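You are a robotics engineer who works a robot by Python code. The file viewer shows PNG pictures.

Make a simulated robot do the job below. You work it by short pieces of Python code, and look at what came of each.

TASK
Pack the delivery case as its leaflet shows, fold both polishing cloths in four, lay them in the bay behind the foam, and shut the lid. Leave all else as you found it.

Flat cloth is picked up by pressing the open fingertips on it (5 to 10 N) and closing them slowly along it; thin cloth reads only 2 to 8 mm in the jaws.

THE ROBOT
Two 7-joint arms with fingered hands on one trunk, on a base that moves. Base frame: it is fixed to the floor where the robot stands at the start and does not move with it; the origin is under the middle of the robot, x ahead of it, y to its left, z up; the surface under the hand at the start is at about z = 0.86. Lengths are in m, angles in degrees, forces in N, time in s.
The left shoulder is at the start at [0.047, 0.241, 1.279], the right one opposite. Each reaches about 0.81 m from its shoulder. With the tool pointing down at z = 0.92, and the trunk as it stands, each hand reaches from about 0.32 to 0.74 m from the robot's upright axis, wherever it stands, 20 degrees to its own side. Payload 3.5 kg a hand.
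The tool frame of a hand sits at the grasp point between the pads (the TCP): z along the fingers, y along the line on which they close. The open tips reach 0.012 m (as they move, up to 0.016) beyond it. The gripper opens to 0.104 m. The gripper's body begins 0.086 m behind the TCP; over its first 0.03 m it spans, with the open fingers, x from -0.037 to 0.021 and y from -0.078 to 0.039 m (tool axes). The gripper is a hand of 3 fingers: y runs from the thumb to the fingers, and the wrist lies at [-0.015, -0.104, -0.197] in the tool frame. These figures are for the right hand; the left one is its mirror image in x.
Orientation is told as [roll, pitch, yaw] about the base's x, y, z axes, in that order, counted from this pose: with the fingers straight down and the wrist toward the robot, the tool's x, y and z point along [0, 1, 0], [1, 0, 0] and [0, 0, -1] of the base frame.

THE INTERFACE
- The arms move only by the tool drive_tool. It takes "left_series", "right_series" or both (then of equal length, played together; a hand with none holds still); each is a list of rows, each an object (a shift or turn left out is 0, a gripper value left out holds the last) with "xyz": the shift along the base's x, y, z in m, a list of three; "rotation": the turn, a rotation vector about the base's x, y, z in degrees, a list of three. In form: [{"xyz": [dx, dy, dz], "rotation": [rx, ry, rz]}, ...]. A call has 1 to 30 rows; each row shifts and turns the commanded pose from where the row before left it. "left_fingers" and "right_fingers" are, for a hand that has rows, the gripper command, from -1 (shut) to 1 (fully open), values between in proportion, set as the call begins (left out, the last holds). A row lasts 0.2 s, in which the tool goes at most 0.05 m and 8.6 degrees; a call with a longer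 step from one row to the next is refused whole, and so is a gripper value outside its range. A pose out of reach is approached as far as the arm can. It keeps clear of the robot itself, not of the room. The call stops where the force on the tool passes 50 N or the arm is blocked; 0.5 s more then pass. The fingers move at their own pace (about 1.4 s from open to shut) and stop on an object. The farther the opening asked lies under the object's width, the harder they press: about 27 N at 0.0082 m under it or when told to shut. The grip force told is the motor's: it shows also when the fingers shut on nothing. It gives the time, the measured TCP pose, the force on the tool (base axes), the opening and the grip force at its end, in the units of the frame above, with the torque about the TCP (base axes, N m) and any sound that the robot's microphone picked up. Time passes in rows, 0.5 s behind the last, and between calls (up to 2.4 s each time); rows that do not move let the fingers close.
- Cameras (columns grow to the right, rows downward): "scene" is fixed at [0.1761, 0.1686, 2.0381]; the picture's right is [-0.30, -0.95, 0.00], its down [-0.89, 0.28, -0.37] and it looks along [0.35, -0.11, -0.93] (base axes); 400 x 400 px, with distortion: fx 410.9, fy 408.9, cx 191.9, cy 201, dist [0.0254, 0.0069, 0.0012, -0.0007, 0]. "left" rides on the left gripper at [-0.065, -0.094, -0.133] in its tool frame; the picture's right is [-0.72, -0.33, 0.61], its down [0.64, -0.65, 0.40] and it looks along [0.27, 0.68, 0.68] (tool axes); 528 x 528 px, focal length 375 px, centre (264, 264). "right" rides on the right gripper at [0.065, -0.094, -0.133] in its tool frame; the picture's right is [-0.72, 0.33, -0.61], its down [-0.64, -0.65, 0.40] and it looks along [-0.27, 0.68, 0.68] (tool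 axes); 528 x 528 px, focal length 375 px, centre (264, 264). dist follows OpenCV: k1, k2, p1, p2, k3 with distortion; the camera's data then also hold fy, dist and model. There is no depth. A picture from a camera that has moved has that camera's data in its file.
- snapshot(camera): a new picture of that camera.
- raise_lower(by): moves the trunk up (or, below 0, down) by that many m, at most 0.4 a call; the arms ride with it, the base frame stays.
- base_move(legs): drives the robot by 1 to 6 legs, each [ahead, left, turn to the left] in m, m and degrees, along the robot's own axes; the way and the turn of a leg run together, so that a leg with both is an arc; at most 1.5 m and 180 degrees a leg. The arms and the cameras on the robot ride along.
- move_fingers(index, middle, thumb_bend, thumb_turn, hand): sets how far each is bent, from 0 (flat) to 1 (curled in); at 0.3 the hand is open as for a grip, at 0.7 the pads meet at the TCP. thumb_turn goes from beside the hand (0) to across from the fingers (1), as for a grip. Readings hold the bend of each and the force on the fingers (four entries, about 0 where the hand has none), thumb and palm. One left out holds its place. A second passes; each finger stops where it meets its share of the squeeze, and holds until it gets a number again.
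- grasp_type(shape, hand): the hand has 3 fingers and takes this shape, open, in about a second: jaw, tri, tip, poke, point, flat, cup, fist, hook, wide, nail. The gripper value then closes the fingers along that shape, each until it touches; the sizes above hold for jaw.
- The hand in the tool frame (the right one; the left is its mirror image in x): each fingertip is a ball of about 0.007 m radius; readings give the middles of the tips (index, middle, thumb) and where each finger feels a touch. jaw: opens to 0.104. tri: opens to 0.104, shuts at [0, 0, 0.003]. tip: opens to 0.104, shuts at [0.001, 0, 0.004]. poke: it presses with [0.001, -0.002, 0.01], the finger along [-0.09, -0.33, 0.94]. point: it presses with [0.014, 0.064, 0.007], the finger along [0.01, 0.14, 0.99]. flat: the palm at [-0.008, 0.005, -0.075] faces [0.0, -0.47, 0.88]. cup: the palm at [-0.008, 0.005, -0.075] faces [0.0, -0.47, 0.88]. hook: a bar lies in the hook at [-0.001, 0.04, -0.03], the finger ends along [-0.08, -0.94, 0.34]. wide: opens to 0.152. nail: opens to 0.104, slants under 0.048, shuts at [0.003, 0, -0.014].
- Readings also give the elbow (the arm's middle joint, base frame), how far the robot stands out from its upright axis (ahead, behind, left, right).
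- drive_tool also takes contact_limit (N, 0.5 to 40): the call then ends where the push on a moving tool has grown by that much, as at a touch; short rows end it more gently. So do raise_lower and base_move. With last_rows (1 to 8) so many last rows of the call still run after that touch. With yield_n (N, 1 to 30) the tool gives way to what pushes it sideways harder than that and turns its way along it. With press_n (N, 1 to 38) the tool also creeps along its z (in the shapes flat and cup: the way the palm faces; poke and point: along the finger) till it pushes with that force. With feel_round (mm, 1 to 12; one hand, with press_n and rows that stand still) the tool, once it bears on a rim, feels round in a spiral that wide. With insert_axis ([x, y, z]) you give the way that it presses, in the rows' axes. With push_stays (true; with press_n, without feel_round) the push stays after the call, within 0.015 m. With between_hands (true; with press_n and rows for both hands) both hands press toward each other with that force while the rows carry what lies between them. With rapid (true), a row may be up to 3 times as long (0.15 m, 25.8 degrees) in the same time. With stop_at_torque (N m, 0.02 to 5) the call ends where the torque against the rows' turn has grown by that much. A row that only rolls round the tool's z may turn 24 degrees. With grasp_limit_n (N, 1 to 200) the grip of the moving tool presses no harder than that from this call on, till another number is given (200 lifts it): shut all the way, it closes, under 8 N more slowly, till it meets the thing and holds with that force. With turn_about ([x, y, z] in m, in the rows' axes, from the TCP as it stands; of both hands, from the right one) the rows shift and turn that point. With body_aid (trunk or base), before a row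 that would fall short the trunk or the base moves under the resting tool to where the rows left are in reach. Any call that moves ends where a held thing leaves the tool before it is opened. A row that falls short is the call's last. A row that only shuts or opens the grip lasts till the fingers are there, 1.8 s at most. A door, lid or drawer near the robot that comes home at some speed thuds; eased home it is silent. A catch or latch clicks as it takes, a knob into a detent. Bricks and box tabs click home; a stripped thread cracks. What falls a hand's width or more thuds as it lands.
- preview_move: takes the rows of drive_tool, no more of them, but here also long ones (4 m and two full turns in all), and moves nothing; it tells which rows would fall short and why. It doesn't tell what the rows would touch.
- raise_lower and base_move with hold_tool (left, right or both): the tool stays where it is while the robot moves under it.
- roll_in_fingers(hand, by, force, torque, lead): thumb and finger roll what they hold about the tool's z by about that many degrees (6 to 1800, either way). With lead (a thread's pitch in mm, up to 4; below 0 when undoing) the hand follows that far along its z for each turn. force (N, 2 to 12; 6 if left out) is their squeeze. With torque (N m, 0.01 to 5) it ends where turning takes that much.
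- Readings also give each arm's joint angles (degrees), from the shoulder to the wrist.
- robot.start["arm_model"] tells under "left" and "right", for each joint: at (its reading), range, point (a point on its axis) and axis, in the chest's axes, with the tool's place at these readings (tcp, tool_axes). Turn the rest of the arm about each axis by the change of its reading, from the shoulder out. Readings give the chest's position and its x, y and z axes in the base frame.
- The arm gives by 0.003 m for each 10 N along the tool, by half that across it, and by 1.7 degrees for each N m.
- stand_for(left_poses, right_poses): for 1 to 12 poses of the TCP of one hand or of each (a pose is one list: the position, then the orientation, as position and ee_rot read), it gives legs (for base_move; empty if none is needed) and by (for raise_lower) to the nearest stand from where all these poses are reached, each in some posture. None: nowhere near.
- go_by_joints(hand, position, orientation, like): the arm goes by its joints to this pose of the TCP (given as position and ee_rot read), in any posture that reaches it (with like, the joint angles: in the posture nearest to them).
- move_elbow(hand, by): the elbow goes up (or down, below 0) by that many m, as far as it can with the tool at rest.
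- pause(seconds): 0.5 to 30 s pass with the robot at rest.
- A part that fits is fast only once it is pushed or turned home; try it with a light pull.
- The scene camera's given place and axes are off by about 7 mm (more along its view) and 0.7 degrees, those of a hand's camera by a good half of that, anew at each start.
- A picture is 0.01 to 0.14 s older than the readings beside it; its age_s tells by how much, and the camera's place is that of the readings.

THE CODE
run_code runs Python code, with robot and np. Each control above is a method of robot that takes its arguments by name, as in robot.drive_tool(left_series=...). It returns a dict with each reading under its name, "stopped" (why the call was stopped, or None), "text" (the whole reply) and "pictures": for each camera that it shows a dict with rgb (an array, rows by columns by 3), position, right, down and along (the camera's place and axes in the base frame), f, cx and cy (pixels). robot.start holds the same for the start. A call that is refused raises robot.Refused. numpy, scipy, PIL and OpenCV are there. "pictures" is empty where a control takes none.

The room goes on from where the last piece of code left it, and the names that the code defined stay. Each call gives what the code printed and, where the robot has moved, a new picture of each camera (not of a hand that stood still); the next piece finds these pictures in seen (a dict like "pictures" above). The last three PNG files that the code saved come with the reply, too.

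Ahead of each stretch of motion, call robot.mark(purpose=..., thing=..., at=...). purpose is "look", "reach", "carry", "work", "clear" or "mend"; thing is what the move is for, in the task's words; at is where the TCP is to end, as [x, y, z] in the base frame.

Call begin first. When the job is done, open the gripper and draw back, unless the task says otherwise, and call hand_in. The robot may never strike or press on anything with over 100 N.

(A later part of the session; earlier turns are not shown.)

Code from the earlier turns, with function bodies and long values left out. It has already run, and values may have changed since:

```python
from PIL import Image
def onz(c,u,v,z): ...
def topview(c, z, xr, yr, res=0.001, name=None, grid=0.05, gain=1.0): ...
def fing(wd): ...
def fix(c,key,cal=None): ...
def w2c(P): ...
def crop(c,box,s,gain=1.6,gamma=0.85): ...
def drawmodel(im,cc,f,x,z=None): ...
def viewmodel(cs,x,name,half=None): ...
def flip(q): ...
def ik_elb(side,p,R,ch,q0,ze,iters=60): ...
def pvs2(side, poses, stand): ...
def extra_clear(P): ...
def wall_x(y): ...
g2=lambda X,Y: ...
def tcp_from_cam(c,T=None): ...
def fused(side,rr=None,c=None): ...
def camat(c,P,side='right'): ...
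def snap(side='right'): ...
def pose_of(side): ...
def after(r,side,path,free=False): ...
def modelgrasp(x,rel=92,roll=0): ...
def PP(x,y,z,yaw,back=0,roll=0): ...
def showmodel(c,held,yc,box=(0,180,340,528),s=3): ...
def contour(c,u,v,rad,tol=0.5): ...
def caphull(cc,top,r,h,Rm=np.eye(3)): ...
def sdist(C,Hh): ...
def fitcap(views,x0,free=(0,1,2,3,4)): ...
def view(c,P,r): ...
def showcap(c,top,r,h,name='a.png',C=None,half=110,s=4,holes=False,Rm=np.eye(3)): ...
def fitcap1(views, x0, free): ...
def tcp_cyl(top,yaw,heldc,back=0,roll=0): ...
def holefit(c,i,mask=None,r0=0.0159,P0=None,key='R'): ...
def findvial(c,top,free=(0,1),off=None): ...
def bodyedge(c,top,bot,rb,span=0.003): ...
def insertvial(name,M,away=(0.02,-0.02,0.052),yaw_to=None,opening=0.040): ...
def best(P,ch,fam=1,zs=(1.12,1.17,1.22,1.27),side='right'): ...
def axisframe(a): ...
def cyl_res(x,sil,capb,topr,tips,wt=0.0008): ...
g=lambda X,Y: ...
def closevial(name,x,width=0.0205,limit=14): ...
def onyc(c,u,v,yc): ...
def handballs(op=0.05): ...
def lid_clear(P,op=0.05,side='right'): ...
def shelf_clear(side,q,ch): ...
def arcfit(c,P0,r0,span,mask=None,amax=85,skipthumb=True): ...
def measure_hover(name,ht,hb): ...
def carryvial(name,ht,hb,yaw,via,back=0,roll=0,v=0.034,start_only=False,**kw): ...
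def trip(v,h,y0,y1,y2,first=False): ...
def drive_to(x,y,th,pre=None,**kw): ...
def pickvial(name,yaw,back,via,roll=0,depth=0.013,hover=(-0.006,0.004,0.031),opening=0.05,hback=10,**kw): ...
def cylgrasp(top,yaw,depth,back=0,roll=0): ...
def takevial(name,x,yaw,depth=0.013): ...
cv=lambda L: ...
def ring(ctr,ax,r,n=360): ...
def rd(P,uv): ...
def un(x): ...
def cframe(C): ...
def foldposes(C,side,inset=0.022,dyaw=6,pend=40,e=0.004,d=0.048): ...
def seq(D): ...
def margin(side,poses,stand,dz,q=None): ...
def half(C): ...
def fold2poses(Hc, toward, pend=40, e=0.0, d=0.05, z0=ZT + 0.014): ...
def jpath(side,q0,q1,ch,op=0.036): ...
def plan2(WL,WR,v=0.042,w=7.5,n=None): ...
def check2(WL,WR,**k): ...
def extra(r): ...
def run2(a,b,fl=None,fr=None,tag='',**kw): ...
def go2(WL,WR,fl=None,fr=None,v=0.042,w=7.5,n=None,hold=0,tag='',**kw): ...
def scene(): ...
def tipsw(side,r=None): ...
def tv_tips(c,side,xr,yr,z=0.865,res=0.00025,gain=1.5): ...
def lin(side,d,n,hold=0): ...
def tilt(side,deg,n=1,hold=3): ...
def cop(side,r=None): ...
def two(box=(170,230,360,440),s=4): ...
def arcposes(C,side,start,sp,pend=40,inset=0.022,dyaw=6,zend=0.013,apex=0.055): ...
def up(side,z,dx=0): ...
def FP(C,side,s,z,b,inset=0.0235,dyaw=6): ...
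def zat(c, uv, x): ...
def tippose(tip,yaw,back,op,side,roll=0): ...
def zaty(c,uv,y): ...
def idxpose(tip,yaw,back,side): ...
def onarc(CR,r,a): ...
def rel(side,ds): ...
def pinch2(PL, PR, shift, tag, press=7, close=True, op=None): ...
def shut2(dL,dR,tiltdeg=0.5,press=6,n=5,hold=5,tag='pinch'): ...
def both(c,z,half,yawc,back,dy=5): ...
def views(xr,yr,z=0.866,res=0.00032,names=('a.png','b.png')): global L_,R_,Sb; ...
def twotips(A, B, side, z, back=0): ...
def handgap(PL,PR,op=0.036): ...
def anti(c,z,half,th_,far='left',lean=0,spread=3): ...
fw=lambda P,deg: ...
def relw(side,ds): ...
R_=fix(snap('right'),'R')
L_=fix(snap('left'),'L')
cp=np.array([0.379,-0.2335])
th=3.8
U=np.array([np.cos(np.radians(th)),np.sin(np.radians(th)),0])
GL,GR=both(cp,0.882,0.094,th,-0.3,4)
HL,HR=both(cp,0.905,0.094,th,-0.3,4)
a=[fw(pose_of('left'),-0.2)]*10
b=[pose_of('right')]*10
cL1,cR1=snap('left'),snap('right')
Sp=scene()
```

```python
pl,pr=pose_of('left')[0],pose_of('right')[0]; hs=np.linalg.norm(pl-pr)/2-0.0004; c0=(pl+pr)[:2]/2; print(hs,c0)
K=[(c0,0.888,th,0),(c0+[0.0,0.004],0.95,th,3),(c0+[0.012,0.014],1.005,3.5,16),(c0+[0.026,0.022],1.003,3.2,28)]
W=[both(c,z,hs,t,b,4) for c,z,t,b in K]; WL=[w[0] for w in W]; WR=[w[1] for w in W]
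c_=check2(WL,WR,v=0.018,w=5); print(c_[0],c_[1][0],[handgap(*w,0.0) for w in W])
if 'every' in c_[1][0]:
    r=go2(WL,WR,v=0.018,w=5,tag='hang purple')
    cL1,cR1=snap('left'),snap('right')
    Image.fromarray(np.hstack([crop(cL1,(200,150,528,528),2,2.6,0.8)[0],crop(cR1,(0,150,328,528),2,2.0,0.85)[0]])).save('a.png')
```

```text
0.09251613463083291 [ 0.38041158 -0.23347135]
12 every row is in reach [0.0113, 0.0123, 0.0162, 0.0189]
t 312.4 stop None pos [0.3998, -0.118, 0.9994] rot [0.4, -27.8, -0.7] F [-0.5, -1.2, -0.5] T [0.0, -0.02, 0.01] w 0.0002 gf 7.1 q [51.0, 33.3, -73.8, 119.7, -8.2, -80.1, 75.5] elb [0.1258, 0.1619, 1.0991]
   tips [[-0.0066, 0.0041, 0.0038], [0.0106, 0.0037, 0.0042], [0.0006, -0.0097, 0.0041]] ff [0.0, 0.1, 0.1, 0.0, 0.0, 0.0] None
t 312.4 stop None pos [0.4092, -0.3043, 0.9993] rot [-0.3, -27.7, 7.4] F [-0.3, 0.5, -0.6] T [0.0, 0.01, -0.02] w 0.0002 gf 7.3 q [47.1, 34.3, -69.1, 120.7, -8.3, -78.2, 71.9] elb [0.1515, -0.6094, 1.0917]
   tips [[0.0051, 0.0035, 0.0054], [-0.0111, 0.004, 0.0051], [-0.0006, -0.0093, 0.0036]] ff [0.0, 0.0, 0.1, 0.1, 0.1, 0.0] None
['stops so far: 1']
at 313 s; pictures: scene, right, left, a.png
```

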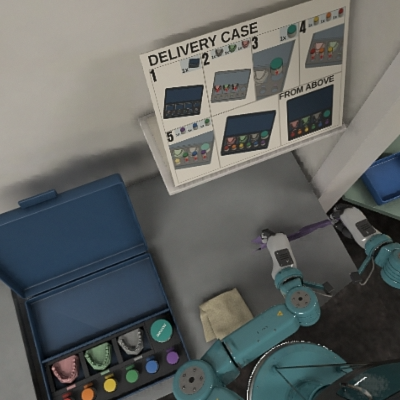

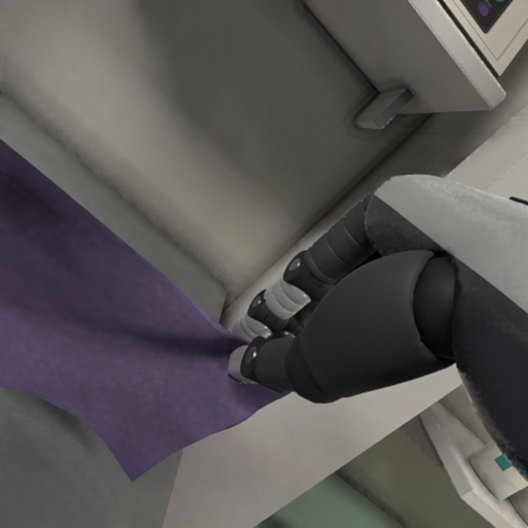

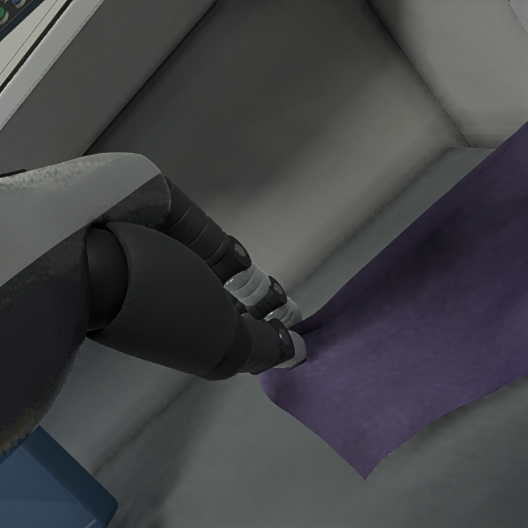

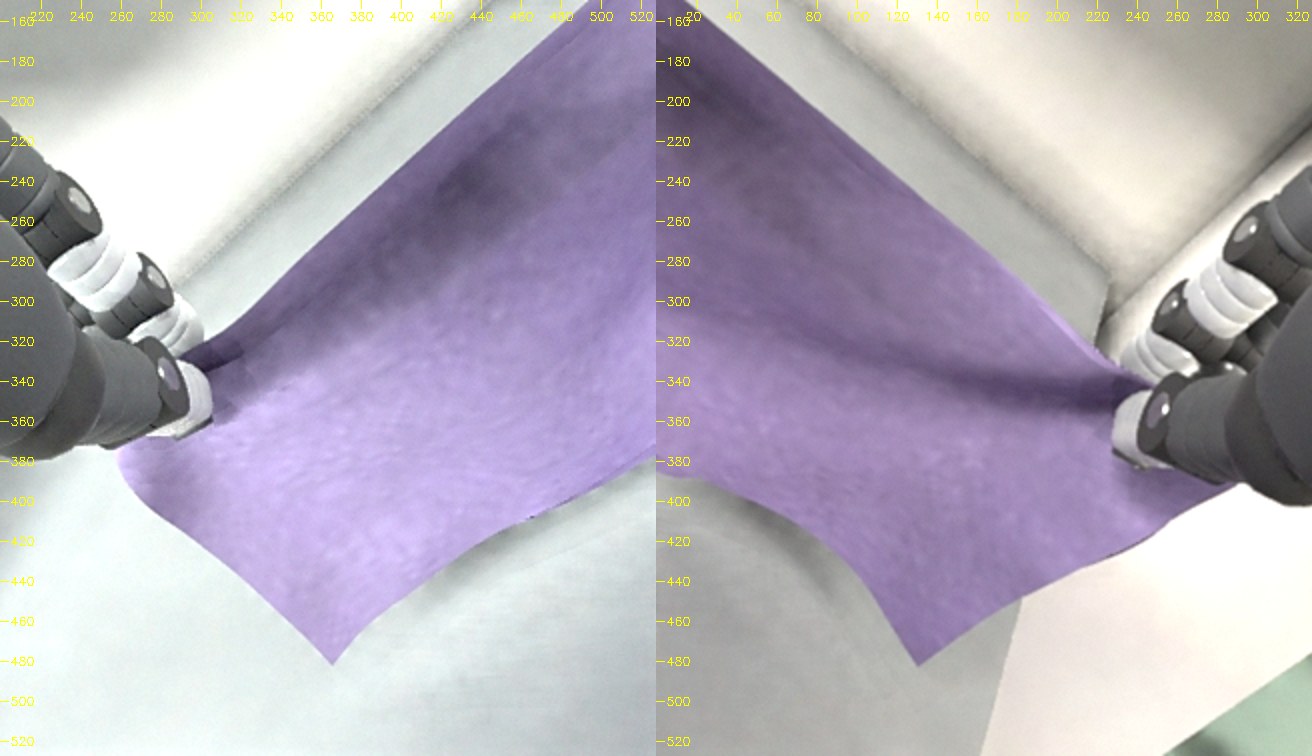

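```python
c1=(pose_of('left')[0]+pose_of('right')[0])[:2]/2; yc=-0.212
K=[((0.392,yc),0.977,3,30),((0.362,yc-0.0015),0.945,3,31),((0.325,yc-0.0035),0.908,3,33),((0.303,yc-0.0045),0.886,3,34)]
W=[both(c,z,hs,t,b,4) for c,z,t,b in K]; WL=[w[0] for w in W]; WR=[w[1] for w in W]
c_=check2(WL,WR,v=0.015,w=5); print(c_[0],c_[1][0])
if 'every' in c_[1][0]:
    r=go2(WL,WR,v=0.015,w=5,tag='lay half purple')
    cL1,cR1=snap('left'),snap('right')
    Image.fromarray(np.hstack([crop(cL1,(200,150,528,528),2,2.6,0.8)[0],crop(cR1,(0,150,328,528),2,2.0,0.85)[0]])).save('a.png')
    Sp=scene(); topview(Sp,0.864,(0.24,0.46),(-0.37,-0.07),0.00035,'b.png',gain=1.8,grid=0.02);
```

```text
12 every row is in reach
t 318.2 stop None pos [0.2973, -0.1237, 0.8871] rot [-0.1, -34.0, -0.9] F [0.6, -1.4, 0.2] T [0.0, 0.01, -0.01] w 0.0002 gf 6.8 q [31.7, 34.9, -87.3, 116.7, -42.8, -78.4, 92.8] elb [0.0436, 0.1623, 1.0409]
   tips [[-0.0059, 0.0028, 0.0047], [0.0106, 0.0037, 0.0042], [0.0006, -0.0097, 0.0041]] ff [0.0, 0.1, 0.0, 0.1, 0.0, 0.0] None
t 318.2 stop None pos [0.3082, -0.3087, 0.8873] rot [0.3, -33.8, 6.7] F [0.1, 0.5, -0.2] T [-0.02, -0.02, 0.0] w 0.0002 gf 7.4 q [27.5, 35.7, -82.3, 117.5, -43.8, -76.0, 90.4] elb [0.0719, -0.6197, 1.0379]
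   tips [[0.0051, 0.0045, 0.0041], [-0.0111, 0.004, 0.0051], [-0.0006, -0.0093, 0.0036]] ff [0.1, 0.1, 0.0, 0.1, 0.1, 0.0] None
['stops so far: 1']
at 318 s; pictures: scene, right, left, a.png, b.png
```

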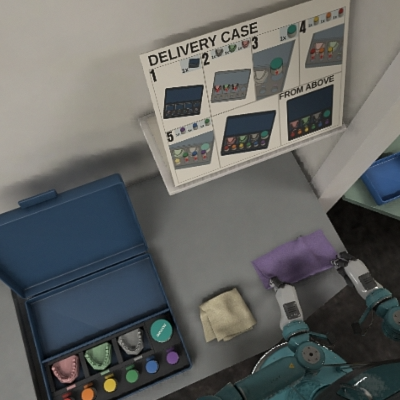

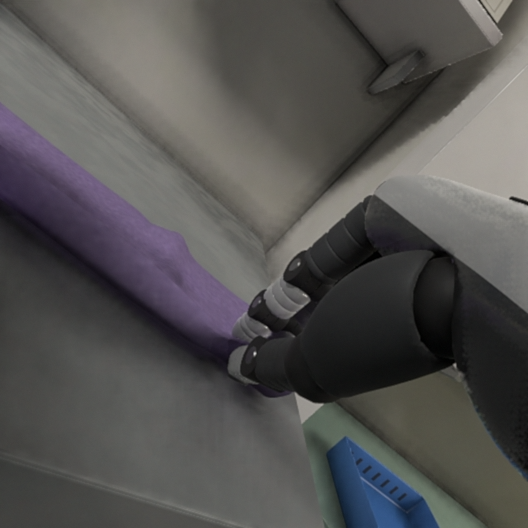

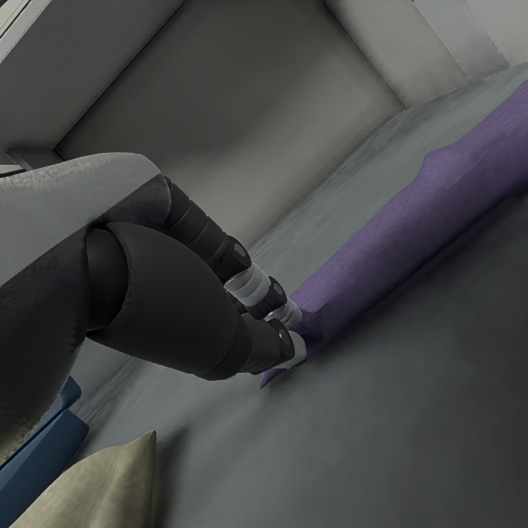

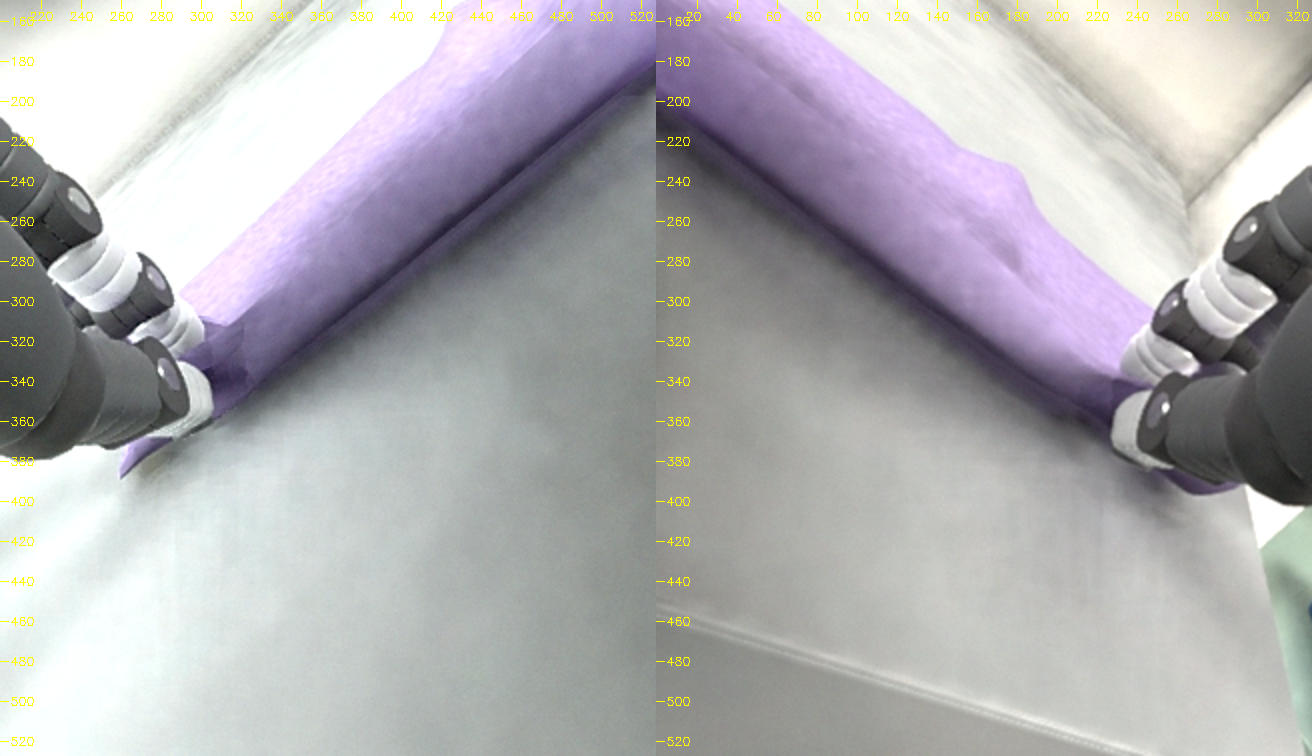

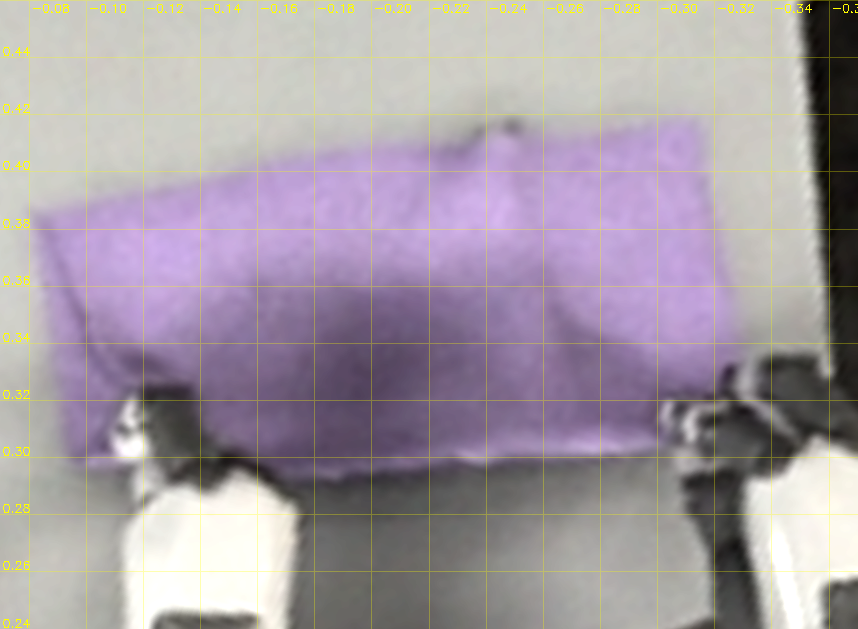

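```python
robot.mark(purpose='clear',thing='purple polishing cloth',at=[0.29,-0.31,0.94])
d=[-0.003,0,0.005]
r=run2(lin('left',d,2,2),lin('right',d,2,2),fl=fing(0.036),fr=fing(0.036),tag='open')
pl,Rl=pose_of('left'); pr,Rr=pose_of('right')
WL=[(pl+[-0.016,0,0.016],Rl),PP(0.30,-0.11,0.945,-20,18),PP(0.36,-0.11,0.955,-55,3)]
WR=[(pr+[-0.016,0,0.016],Rr),PP(0.29,-0.325,0.945,25,18),PP(0.31,-0.33,0.955,58,3)]
c_=check2(WL,WR); print(c_[0],c_[1][0])
if 'every' in c_[1][0]:
    r=go2(WL,WR,tag='clear purple')
    views((0.25,0.45),(-0.37,-0.06),z=0.864,res=0.00035)
```

```text
t 319.3 stop None pos [0.2959, -0.1247, 0.8912] rot [-0.1, -34.0, -0.9] F [0.3, -0.1, 0.2] T [0.01, -0.02, 0.0] w 0.0368 gf 0.1 q [32.6, 35.3, -88.2, 118.3, -42.2, -79.9, 92.4] elb [0.0474, 0.1653, 1.046]
   tips [[-0.0059, 0.0251, 0.004], [0.0103, 0.0251, 0.0035], [0.0, -0.0259, 0.0028]] ff [0.0, 0.1, 0.1, 0.0, 0.0, 0.1] [0.12, -0.02, 0.26]
t 319.3 stop None pos [0.3054, -0.3079, 0.8906] rot [0.3, -33.8, 6.7] F [0.0, -0.4, -0.5] T [-0.01, 0.01, 0.03] w 0.0347 gf 0.1 q [27.4, 36.0, -82.2, 118.8, -43.6, -76.7, 89.5] elb [0.0716, -0.6199, 1.0384]
   tips [[0.0063, 0.0252, 0.0038], [-0.0113, 0.0248, 0.0039], [-0.0001, -0.0265, 0.0037]] ff [0.1, 0.1, 0.0, 0.1, 0.1, 0.0] [-0.06, -0.04, -0.16]
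['stops so far: 1']
11 every row is in reach
t 322.1 stop None pos [0.3608, -0.1098, 0.9549] rot [0.1, -3.1, -54.9] F [1.2, -1.4, 0.4] T [0.01, 0.0, -0.01] w 0.0369 gf 0.0 q [82.9, 44.2, -100.3, 105.0, 71.1, -34.8, 8.6] elb [0.1515, 0.2108, 1.2269]
   tips [[-0.0059, 0.0251, 0.004], [0.0103, 0.0251, 0.0035], [0.0, -0.0259, 0.0028]] ff [0.0, 0.0, 0.0, 0.0, 0.0, 0.0] None
t 322.1 stop None pos [0.3107, -0.3312, 0.9554] rot [-0.4, -2.9, 57.9] F [0.4, -0.4, 0.2] T [0.03, 0.01, 0.01] w 0.0345 gf 0.1 q [69.9, 53.5, -88.6, 121.5, 54.2, -44.1, 21.1] elb [0.1548, -0.6875, 1.1956]
   tips [[0.0063, 0.0252, 0.0038], [-0.0113, 0.0248, 0.0039], [-0.0001, -0.0265, 0.0037]] ff [0.0, 0.0, 0.1, 0.0, 0.1, 0.0] None
['stops so far: 1']
at 322 s; pictures: scene, right, left, a.png, b.png
```

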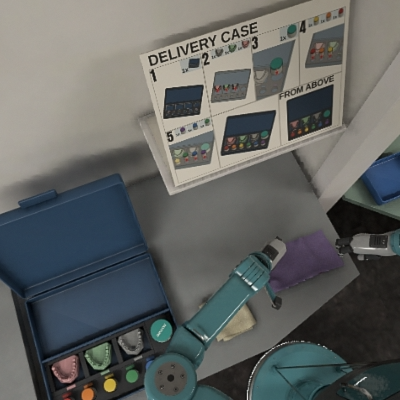

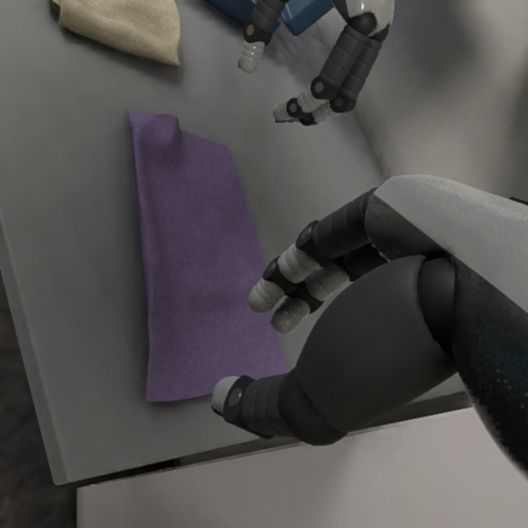

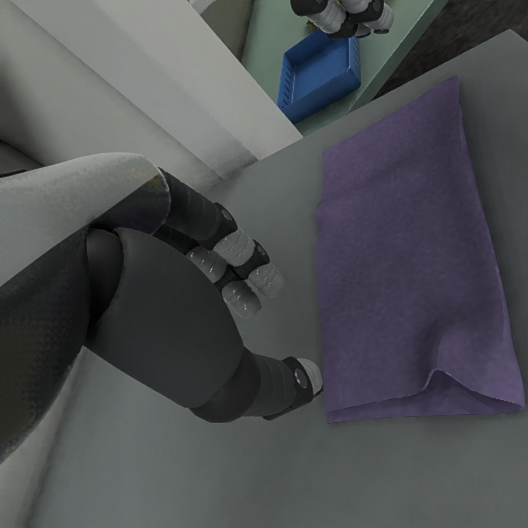

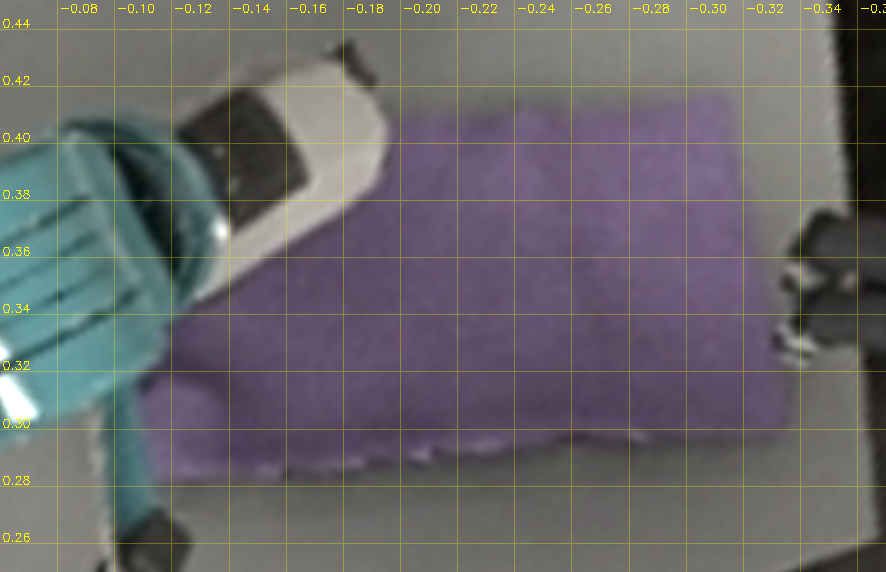

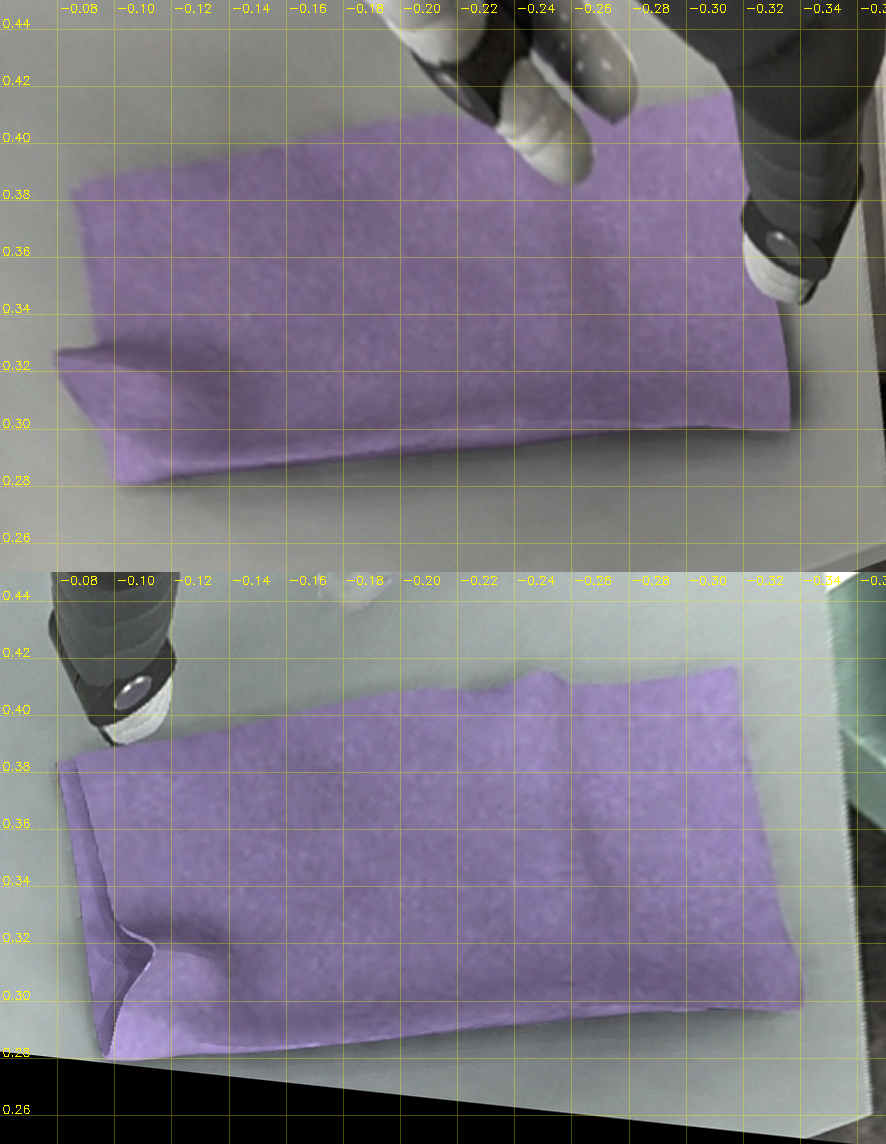

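```python
cen=(0.348,-0.2095); t2=7.5; hs=0.039
GL,GR=anti(cen,0.884,hs,t2); GL=fw(GL,0.5); GR=fw(GR,0.3); HL,HR=anti(cen,0.908,hs,t2)
WL=[PP(0.385,-0.175,0.93,-76,0),HL,GL]; WR=[PP(0.305,-0.26,0.93,88,0),HR,GR]
c_=check2(WL,WR); print(c_[0],c_[1][0],[handgap(a,b) for a,b in zip(*plan2(WL,WR))])
if 'every' in c_[1][0]:
    robot.mark(purpose='reach',thing='purple polishing cloth',at=GR[0].tolist())
    r=go2(WL,WR,v=0.03,tag='over midline 2')
    r=run2(lin('left',[0,0,-0.006],2,5),lin('right',[0,0,-0.006],2,5),tag='press mid',press_n=7); print('cop',cop('left'),cop('right'))
    print(tipsw('left').round(3),tipsw('right').round(3))
```

```text
8 every row is in reach [0.1164, 0.0968, 0.069, 0.044, 0.0346, 0.0296, 0.0298, 0.0295]
t 324.2 stop None pos [0.385, -0.2038, 0.8827] rot [-3.0, 0.5, -82.7] F [-0.1, 0.1, -0.6] T [0.0, -0.02, -0.01] w 0.0369 gf 0.1 q [72.5, 16.5, -92.8, 65.3, 104.4, -47.2, -49.0] elb [0.2042, 0.0802, 1.1684]
   tips [[-0.0059, 0.0251, 0.004], [0.0103, 0.0251, 0.0035], [0.0, -0.0259, 0.0028]] ff [0.0, 0.0, 0.0, 0.0, 0.1, 0.0] None
t 324.2 stop None pos [0.3103, -0.2139, 0.8833] rot [-3.0, 0.2, 97.7] F [-0.3, 0.4, -0.6] T [-0.02, 0.03, 0.0] w 0.0345 gf 0.1 q [70.6, 25.6, -95.3, 90.9, 86.7, -41.9, -36.7] elb [0.2235, -0.5654, 1.1615]
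   tips [[0.0063, 0.0252, 0.0038], [-0.0113, 0.0248, 0.0039], [-0.0001, -0.0265, 0.0037]] ff [0.1, 0.0, 0.0, 0.0, 0.0, 0.0] None
['stops so far: 1']
t 326.1 stop None pos [0.3866, -0.2043, 0.8738] rot [-2.9, 0.1, -82.8] F [-1.7, 2.1, 6.8] T [-0.15, -0.04, -0.02] w 0.0339 gf 0.1 q [71.1, 15.8, -92.2, 63.4, 104.5, -46.9, -50.7] elb [0.1998, 0.079, 1.1566]
   tips [[-0.006, 0.0253, 0.0046], [0.0115, 0.0237, 0.0047], [0.0, -0.0255, 0.0028]] ff [0.1, 0.0, 0.1, 0.0, 0.0, 0.0] [-1.32, 0.94, 7.96]
t 326.1 stop None pos [0.3094, -0.2149, 0.8731] rot [-3.3, -0.3, 97.4] F [0.9, -1.4, 8.5] T [0.1, 0.03, -0.03] w 0.0334 gf 0.0 q [69.2, 25.1, -95.1, 89.1, 86.8, -41.0, -38.4] elb [0.2177, -0.5608, 1.1561]
   tips [[0.0062, 0.0238, 0.0035], [-0.0113, 0.0248, 0.0039], [-0.0001, -0.0255, 0.0032]] ff [0.0, 0.0, 0.0, 0.0, 0.0, 0.0] [0.28, -1.09, 7.7]
['stops so far: 1']
cop [0.0048 0.0209] [0.003  0.0147]
[[ 0.384 -0.231  0.869]
 [ 0.401 -0.227  0.868]
 [ 0.383 -0.179  0.87 ]] [[ 0.301 -0.192  0.869]
 [ 0.318 -0.188  0.87 ]
 [ 0.314 -0.24   0.869]]
at 326 s; pictures: scene, right, left
```

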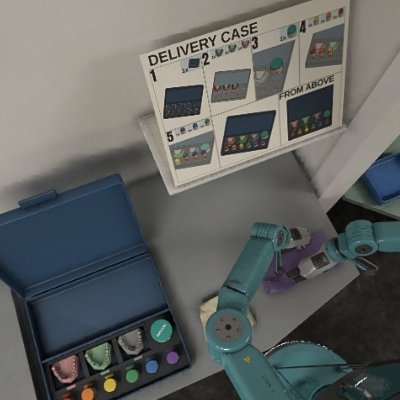

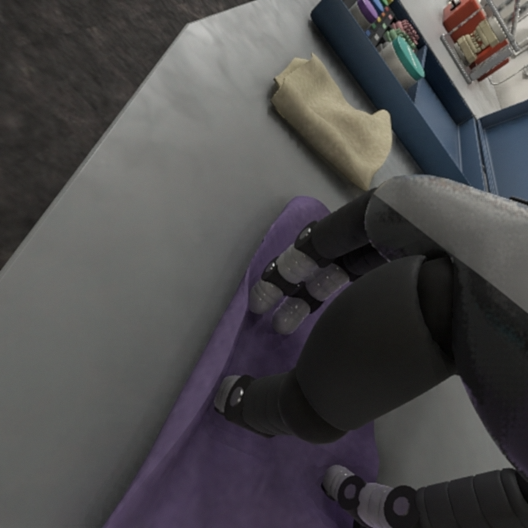

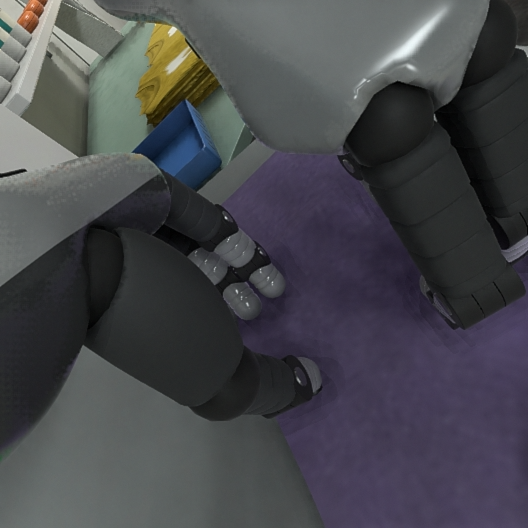

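```python
robot.mark(purpose='work',thing='purple polishing cloth',at=[0.31,-0.25,0.888])
r=run2([fw(pose_of('left'),-0.5)]*10,[fw(pose_of('right'),-0.4)]*10,fl=-1,fr=-1,tag='pinch mid 2',press_n=7,grasp_limit_n=7)
cL1,cR1=snap('left'),snap('right')
Image.fromarray(np.hstack([crop(cL1,(200,150,528,528),2,2.6,0.8)[0],crop(cR1,(80,150,408,528),2,2.2,0.85)[0]])).save('b.png')
pl,pr=pose_of('left')[0],pose_of('right')[0]; hs2=np.linalg.norm(pl-pr)/2; c0=(pl+pr)[:2]/2; print(hs2,c0)
K=[(c0,0.887,t2,0),(c0+[0,0.003],0.95,t2,-2),(c0+[-0.003,0.03],1.008,5,-14),(c0+[-0.005,0.055],1.005,4,-26)]
W=[anti(c,z,hs2-0.0004,t,'left',l) for c,z,t,l in K]; WL=[w[0] for w in W]; WR=[w[1] for w in W]
c_=check2(WL,WR,v=0.018,w=5); print(c_[0],c_[1][0])
if 'every' in c_[1][0]:
    r=go2(WL,WR,v=0.018,w=5,tag='hang purple quarter')
    cL1,cR1=snap('left'),snap('right')
    Image.fromarray(np.hstack([crop(cL1,(200,150,528,528),2,2.6,0.8)[0],crop(cR1,(40,150,368,528),2,2.2,0.85)[0]])).save('a.png')
```

```text
t 328.4 stop None pos [0.3865, -0.2044, 0.8724] rot [-2.8, 0.0, -82.8] F [-2.5, 0.9, 7.6] T [0.12, 0.0, 0.04] w 0.001 gf 7.0 q [71.0, 16.0, -92.0, 63.6, 104.3, -46.8, -50.8] elb [0.1999, 0.0783, 1.1589]
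   tips [[-0.006, 0.0033, 0.004], [0.0114, 0.0028, 0.0029], [0.0004, -0.0135, 0.0033]] ff [0.0, 0.0, 0.0, 0.0, 0.1, 0.0] [-0.59, -0.63, 6.77]
t 328.4 stop None pos [0.3095, -0.2147, 0.8733] rot [-3.0, -0.6, 97.4] F [0.2, 0.0, 7.7] T [-0.04, -0.01, 0.03] w 0.0 gf 6.8 q [69.1, 25.1, -94.9, 89.0, 87.2, -41.0, -38.8] elb [0.217, -0.5601, 1.156]
   tips [[0.005, 0.0076, 0.0044], [-0.0122, 0.0016, 0.0047], [0.0, -0.0076, 0.0028]] ff [0.0, 0.0, 0.1, 0.0, 0.0, 0.0] [0.46, 1.1, 6.81]
['stops so far: 1']
0.03857866749687656 [ 0.34851451 -0.20919499]
12 every row is in reach
t 331.3 stop None pos [0.3812, -0.1505, 1.0024] rot [-3.4, 25.9, -87.2] F [0.2, -0.8, 0.1] T [0.02, 0.05, 0.02] w 0.0009 gf 6.7 q [92.9, 13.8, -98.6, 72.2, 100.0, -73.2, -32.1] elb [0.2285, 0.0687, 1.2671]
   tips [[-0.006, 0.0033, 0.004], [0.0114, 0.0028, 0.0029], [0.0, -0.0134, 0.0031]] ff [0.0, 0.0, 0.0, 0.1, 0.0, 0.0] None
t 331.3 stop None pos [0.3058, -0.1581, 1.0011] rot [-3.4, -25.5, 95.8] F [0.3, 0.9, -0.4] T [-0.01, -0.02, -0.04] w 0.0 gf 6.8 q [65.4, 30.5, -79.3, 99.4, 102.0, -34.6, -46.3] elb [0.2065, -0.5884, 1.1498]
   tips [[0.005, 0.0076, 0.0044], [-0.0122, 0.0016, 0.0047], [0.0, -0.0076, 0.0028]] ff [0.0, 0.0, 0.1, 0.0, 0.0, 0.1] None
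['stops so far: 1']
at 332 s; pictures: scene, right, left, b.png, a.png
```

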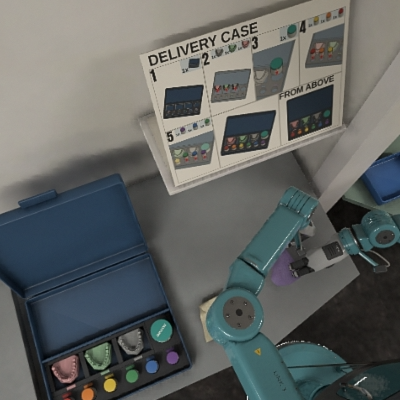

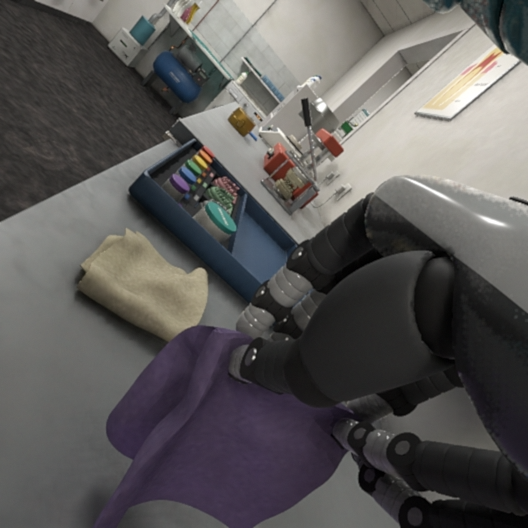

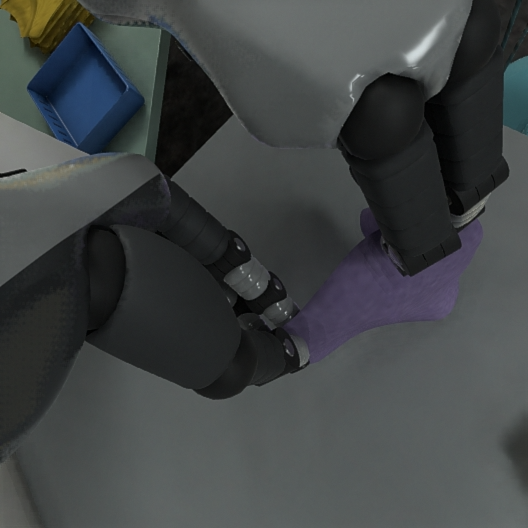

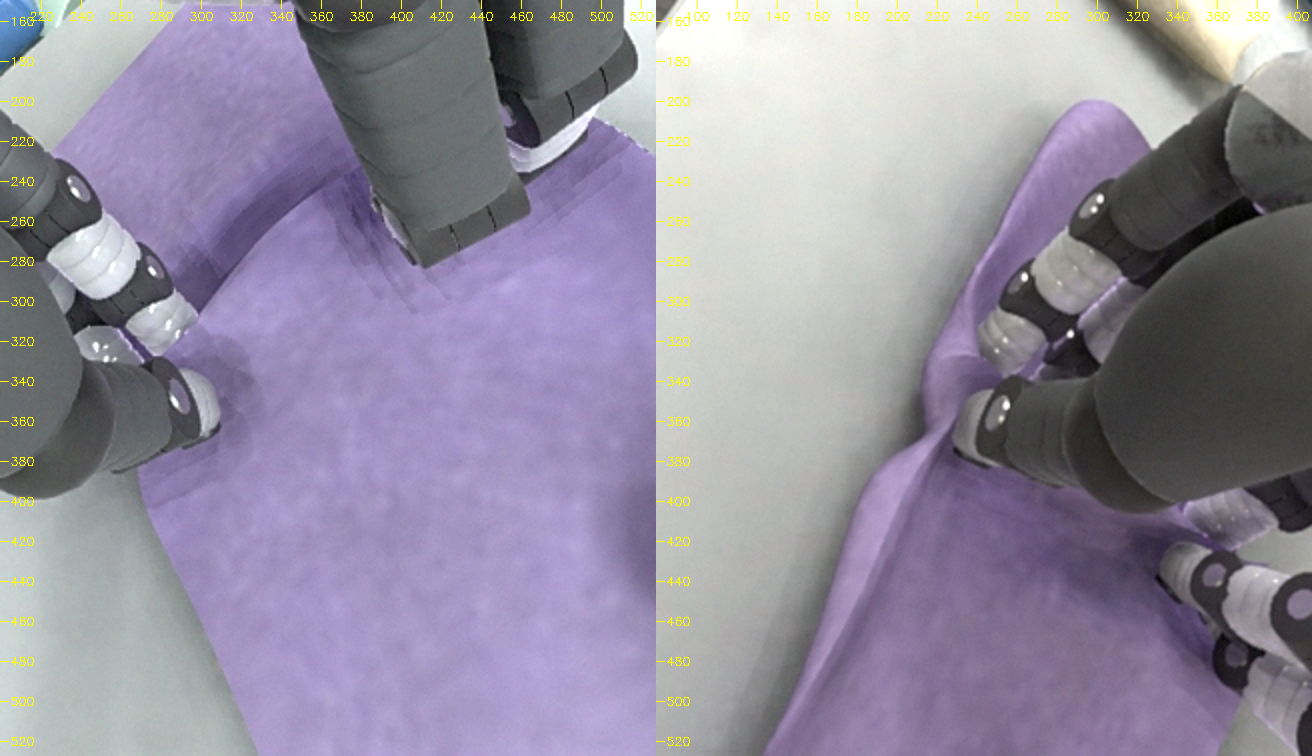

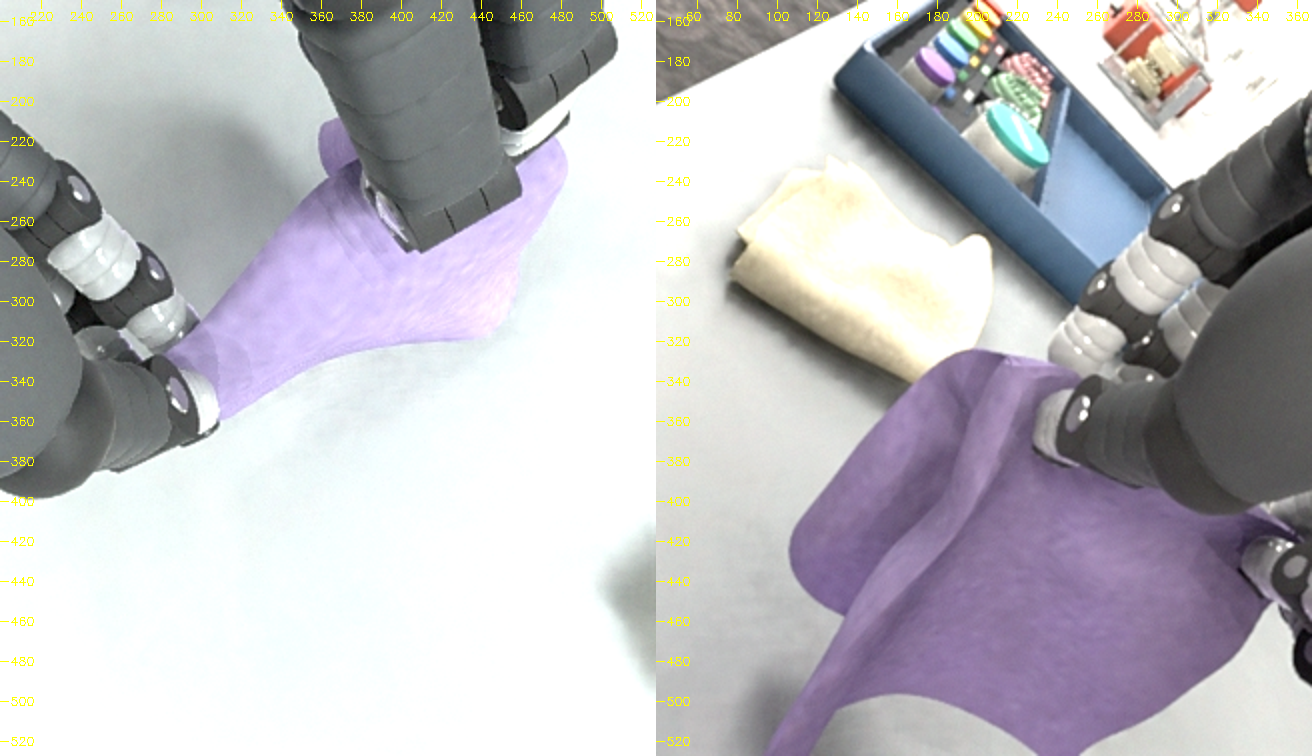

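```python
R_=fix(cR1,'R'); L_=fix(cL1,'L')
for z in (0.88,0.89,0.90,0.91): print(z,'R:',[onz(R_,*uv,z).round(3)[:2].tolist() for uv in((98,527),(107,425),(245,527))],'L:',[onz(L_,*uv,z).round(3)[:2].tolist() for uv in((365,212),(483,230),(450,318))])
Sp=scene(); topview(Sp,0.90,(0.24,0.44),(-0.28,-0.04),0.0003,'a.png',gain=1.8,grid=0.02);
```

```text
0.88 R: [[0.322, -0.18], [0.299, -0.132], [0.419, -0.127]] L: [[0.314, -0.202], [0.26, -0.144], [0.312, -0.107]]
0.89 R: [[0.318, -0.186], [0.296, -0.14], [0.41, -0.136]] L: [[0.314, -0.199], [0.263, -0.143], [0.312, -0.107]]
0.9 R: [[0.314, -0.192], [0.293, -0.149], [0.401, -0.145]] L: [[0.315, -0.197], [0.265, -0.142], [0.313, -0.108]]
0.91 R: [[0.31, -0.199], [0.291, -0.158], [0.392, -0.154]] L: [[0.315, -0.194], [0.267, -0.142], [0.313, -0.109]]
at 334 s; pictures: a.png
```

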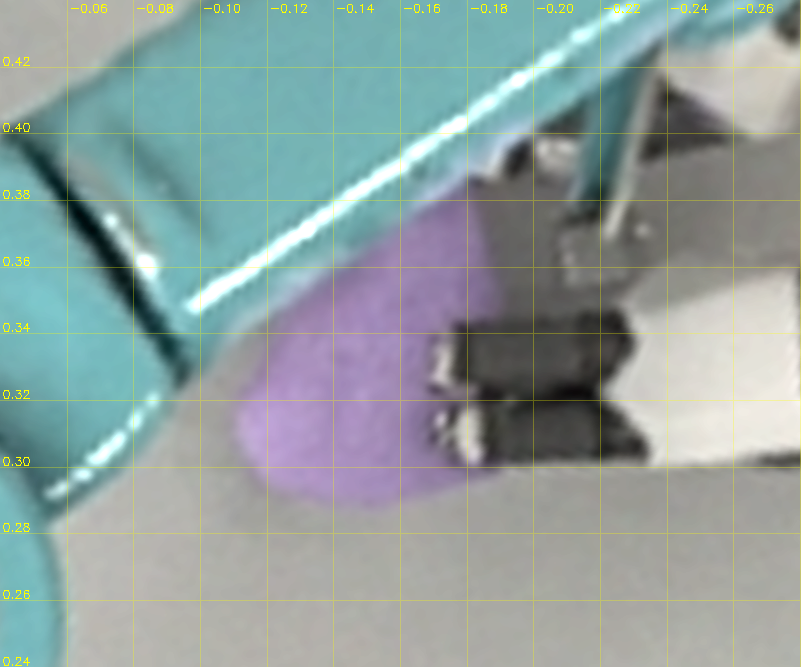

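```python
xq=0.338
K=[((xq+0.003,-0.118),0.998,3,-38),((xq+0.002,-0.128),0.975,3,-39),((xq+0.001,-0.16),0.957,3,-39),((xq,-0.195),0.930,3,-35),((xq-0.001,-0.222),0.903,3,-30),((xq-0.002,-0.238),0.887,3,-26)]
W=[anti(c,z,hs2-0.0004,t,'left',l) for c,z,t,l in K]; WL=[w[0] for w in W]; WR=[w[1] for w in W]
c_=check2(WL,WR,v=0.015,w=5); print(c_[0],c_[1][0],[handgap(*w,0.0) for w in W])
if 'every' in c_[1][0]:
    r=go2(WL,WR,v=0.015,w=5,tag='lay purple quarter')
    cL1,cR1=snap('left'),snap('right')
    Image.fromarray(np.hstack([crop(cL1,(200,150,528,528),2,2.6,0.8)[0],crop(cR1,(80,150,408,528),2,2.2,0.85)[0]])).save('a.png')
```

```text
15 every row is in reach [0.0254, 0.0253, 0.0253, 0.0258, 0.0263, 0.0267]
t 340.4 stop None pos [0.3737, -0.2353, 0.887] rot [-3.3, 25.9, -88.3] F [-0.5, 0.8, 0.8] T [-0.01, -0.02, -0.02] w 0.0009 gf 6.9 q [75.2, -4.8, -92.9, 48.8, 85.3, -69.4, -36.8] elb [0.2127, -0.0296, 1.18]
   tips [[-0.006, 0.0033, 0.004], [0.0114, 0.0028, 0.0029], [0.0, -0.0134, 0.0031]] ff [0.1, 0.1, 0.0, 0.0, 0.0, 0.0] None
t 340.4 stop None pos [0.2985, -0.2402, 0.8867] rot [-3.2, -25.9, 94.5] F [0.6, -0.1, 0.6] T [-0.01, 0.03, 0.02] w 0.0 gf 6.9 q [45.3, 37.6, -70.6, 91.7, 112.3, -38.2, -76.3] elb [0.1425, -0.6266, 1.0928]
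   tips [[0.0041, 0.0071, 0.0044], [-0.0122, 0.0016, 0.0047], [0.0, -0.0076, 0.0028]] ff [0.0, 0.0, 0.0, 0.0, 0.0, 0.0] None
['stops so far: 1']
at 340 s; pictures: scene, right, left, a.png
```

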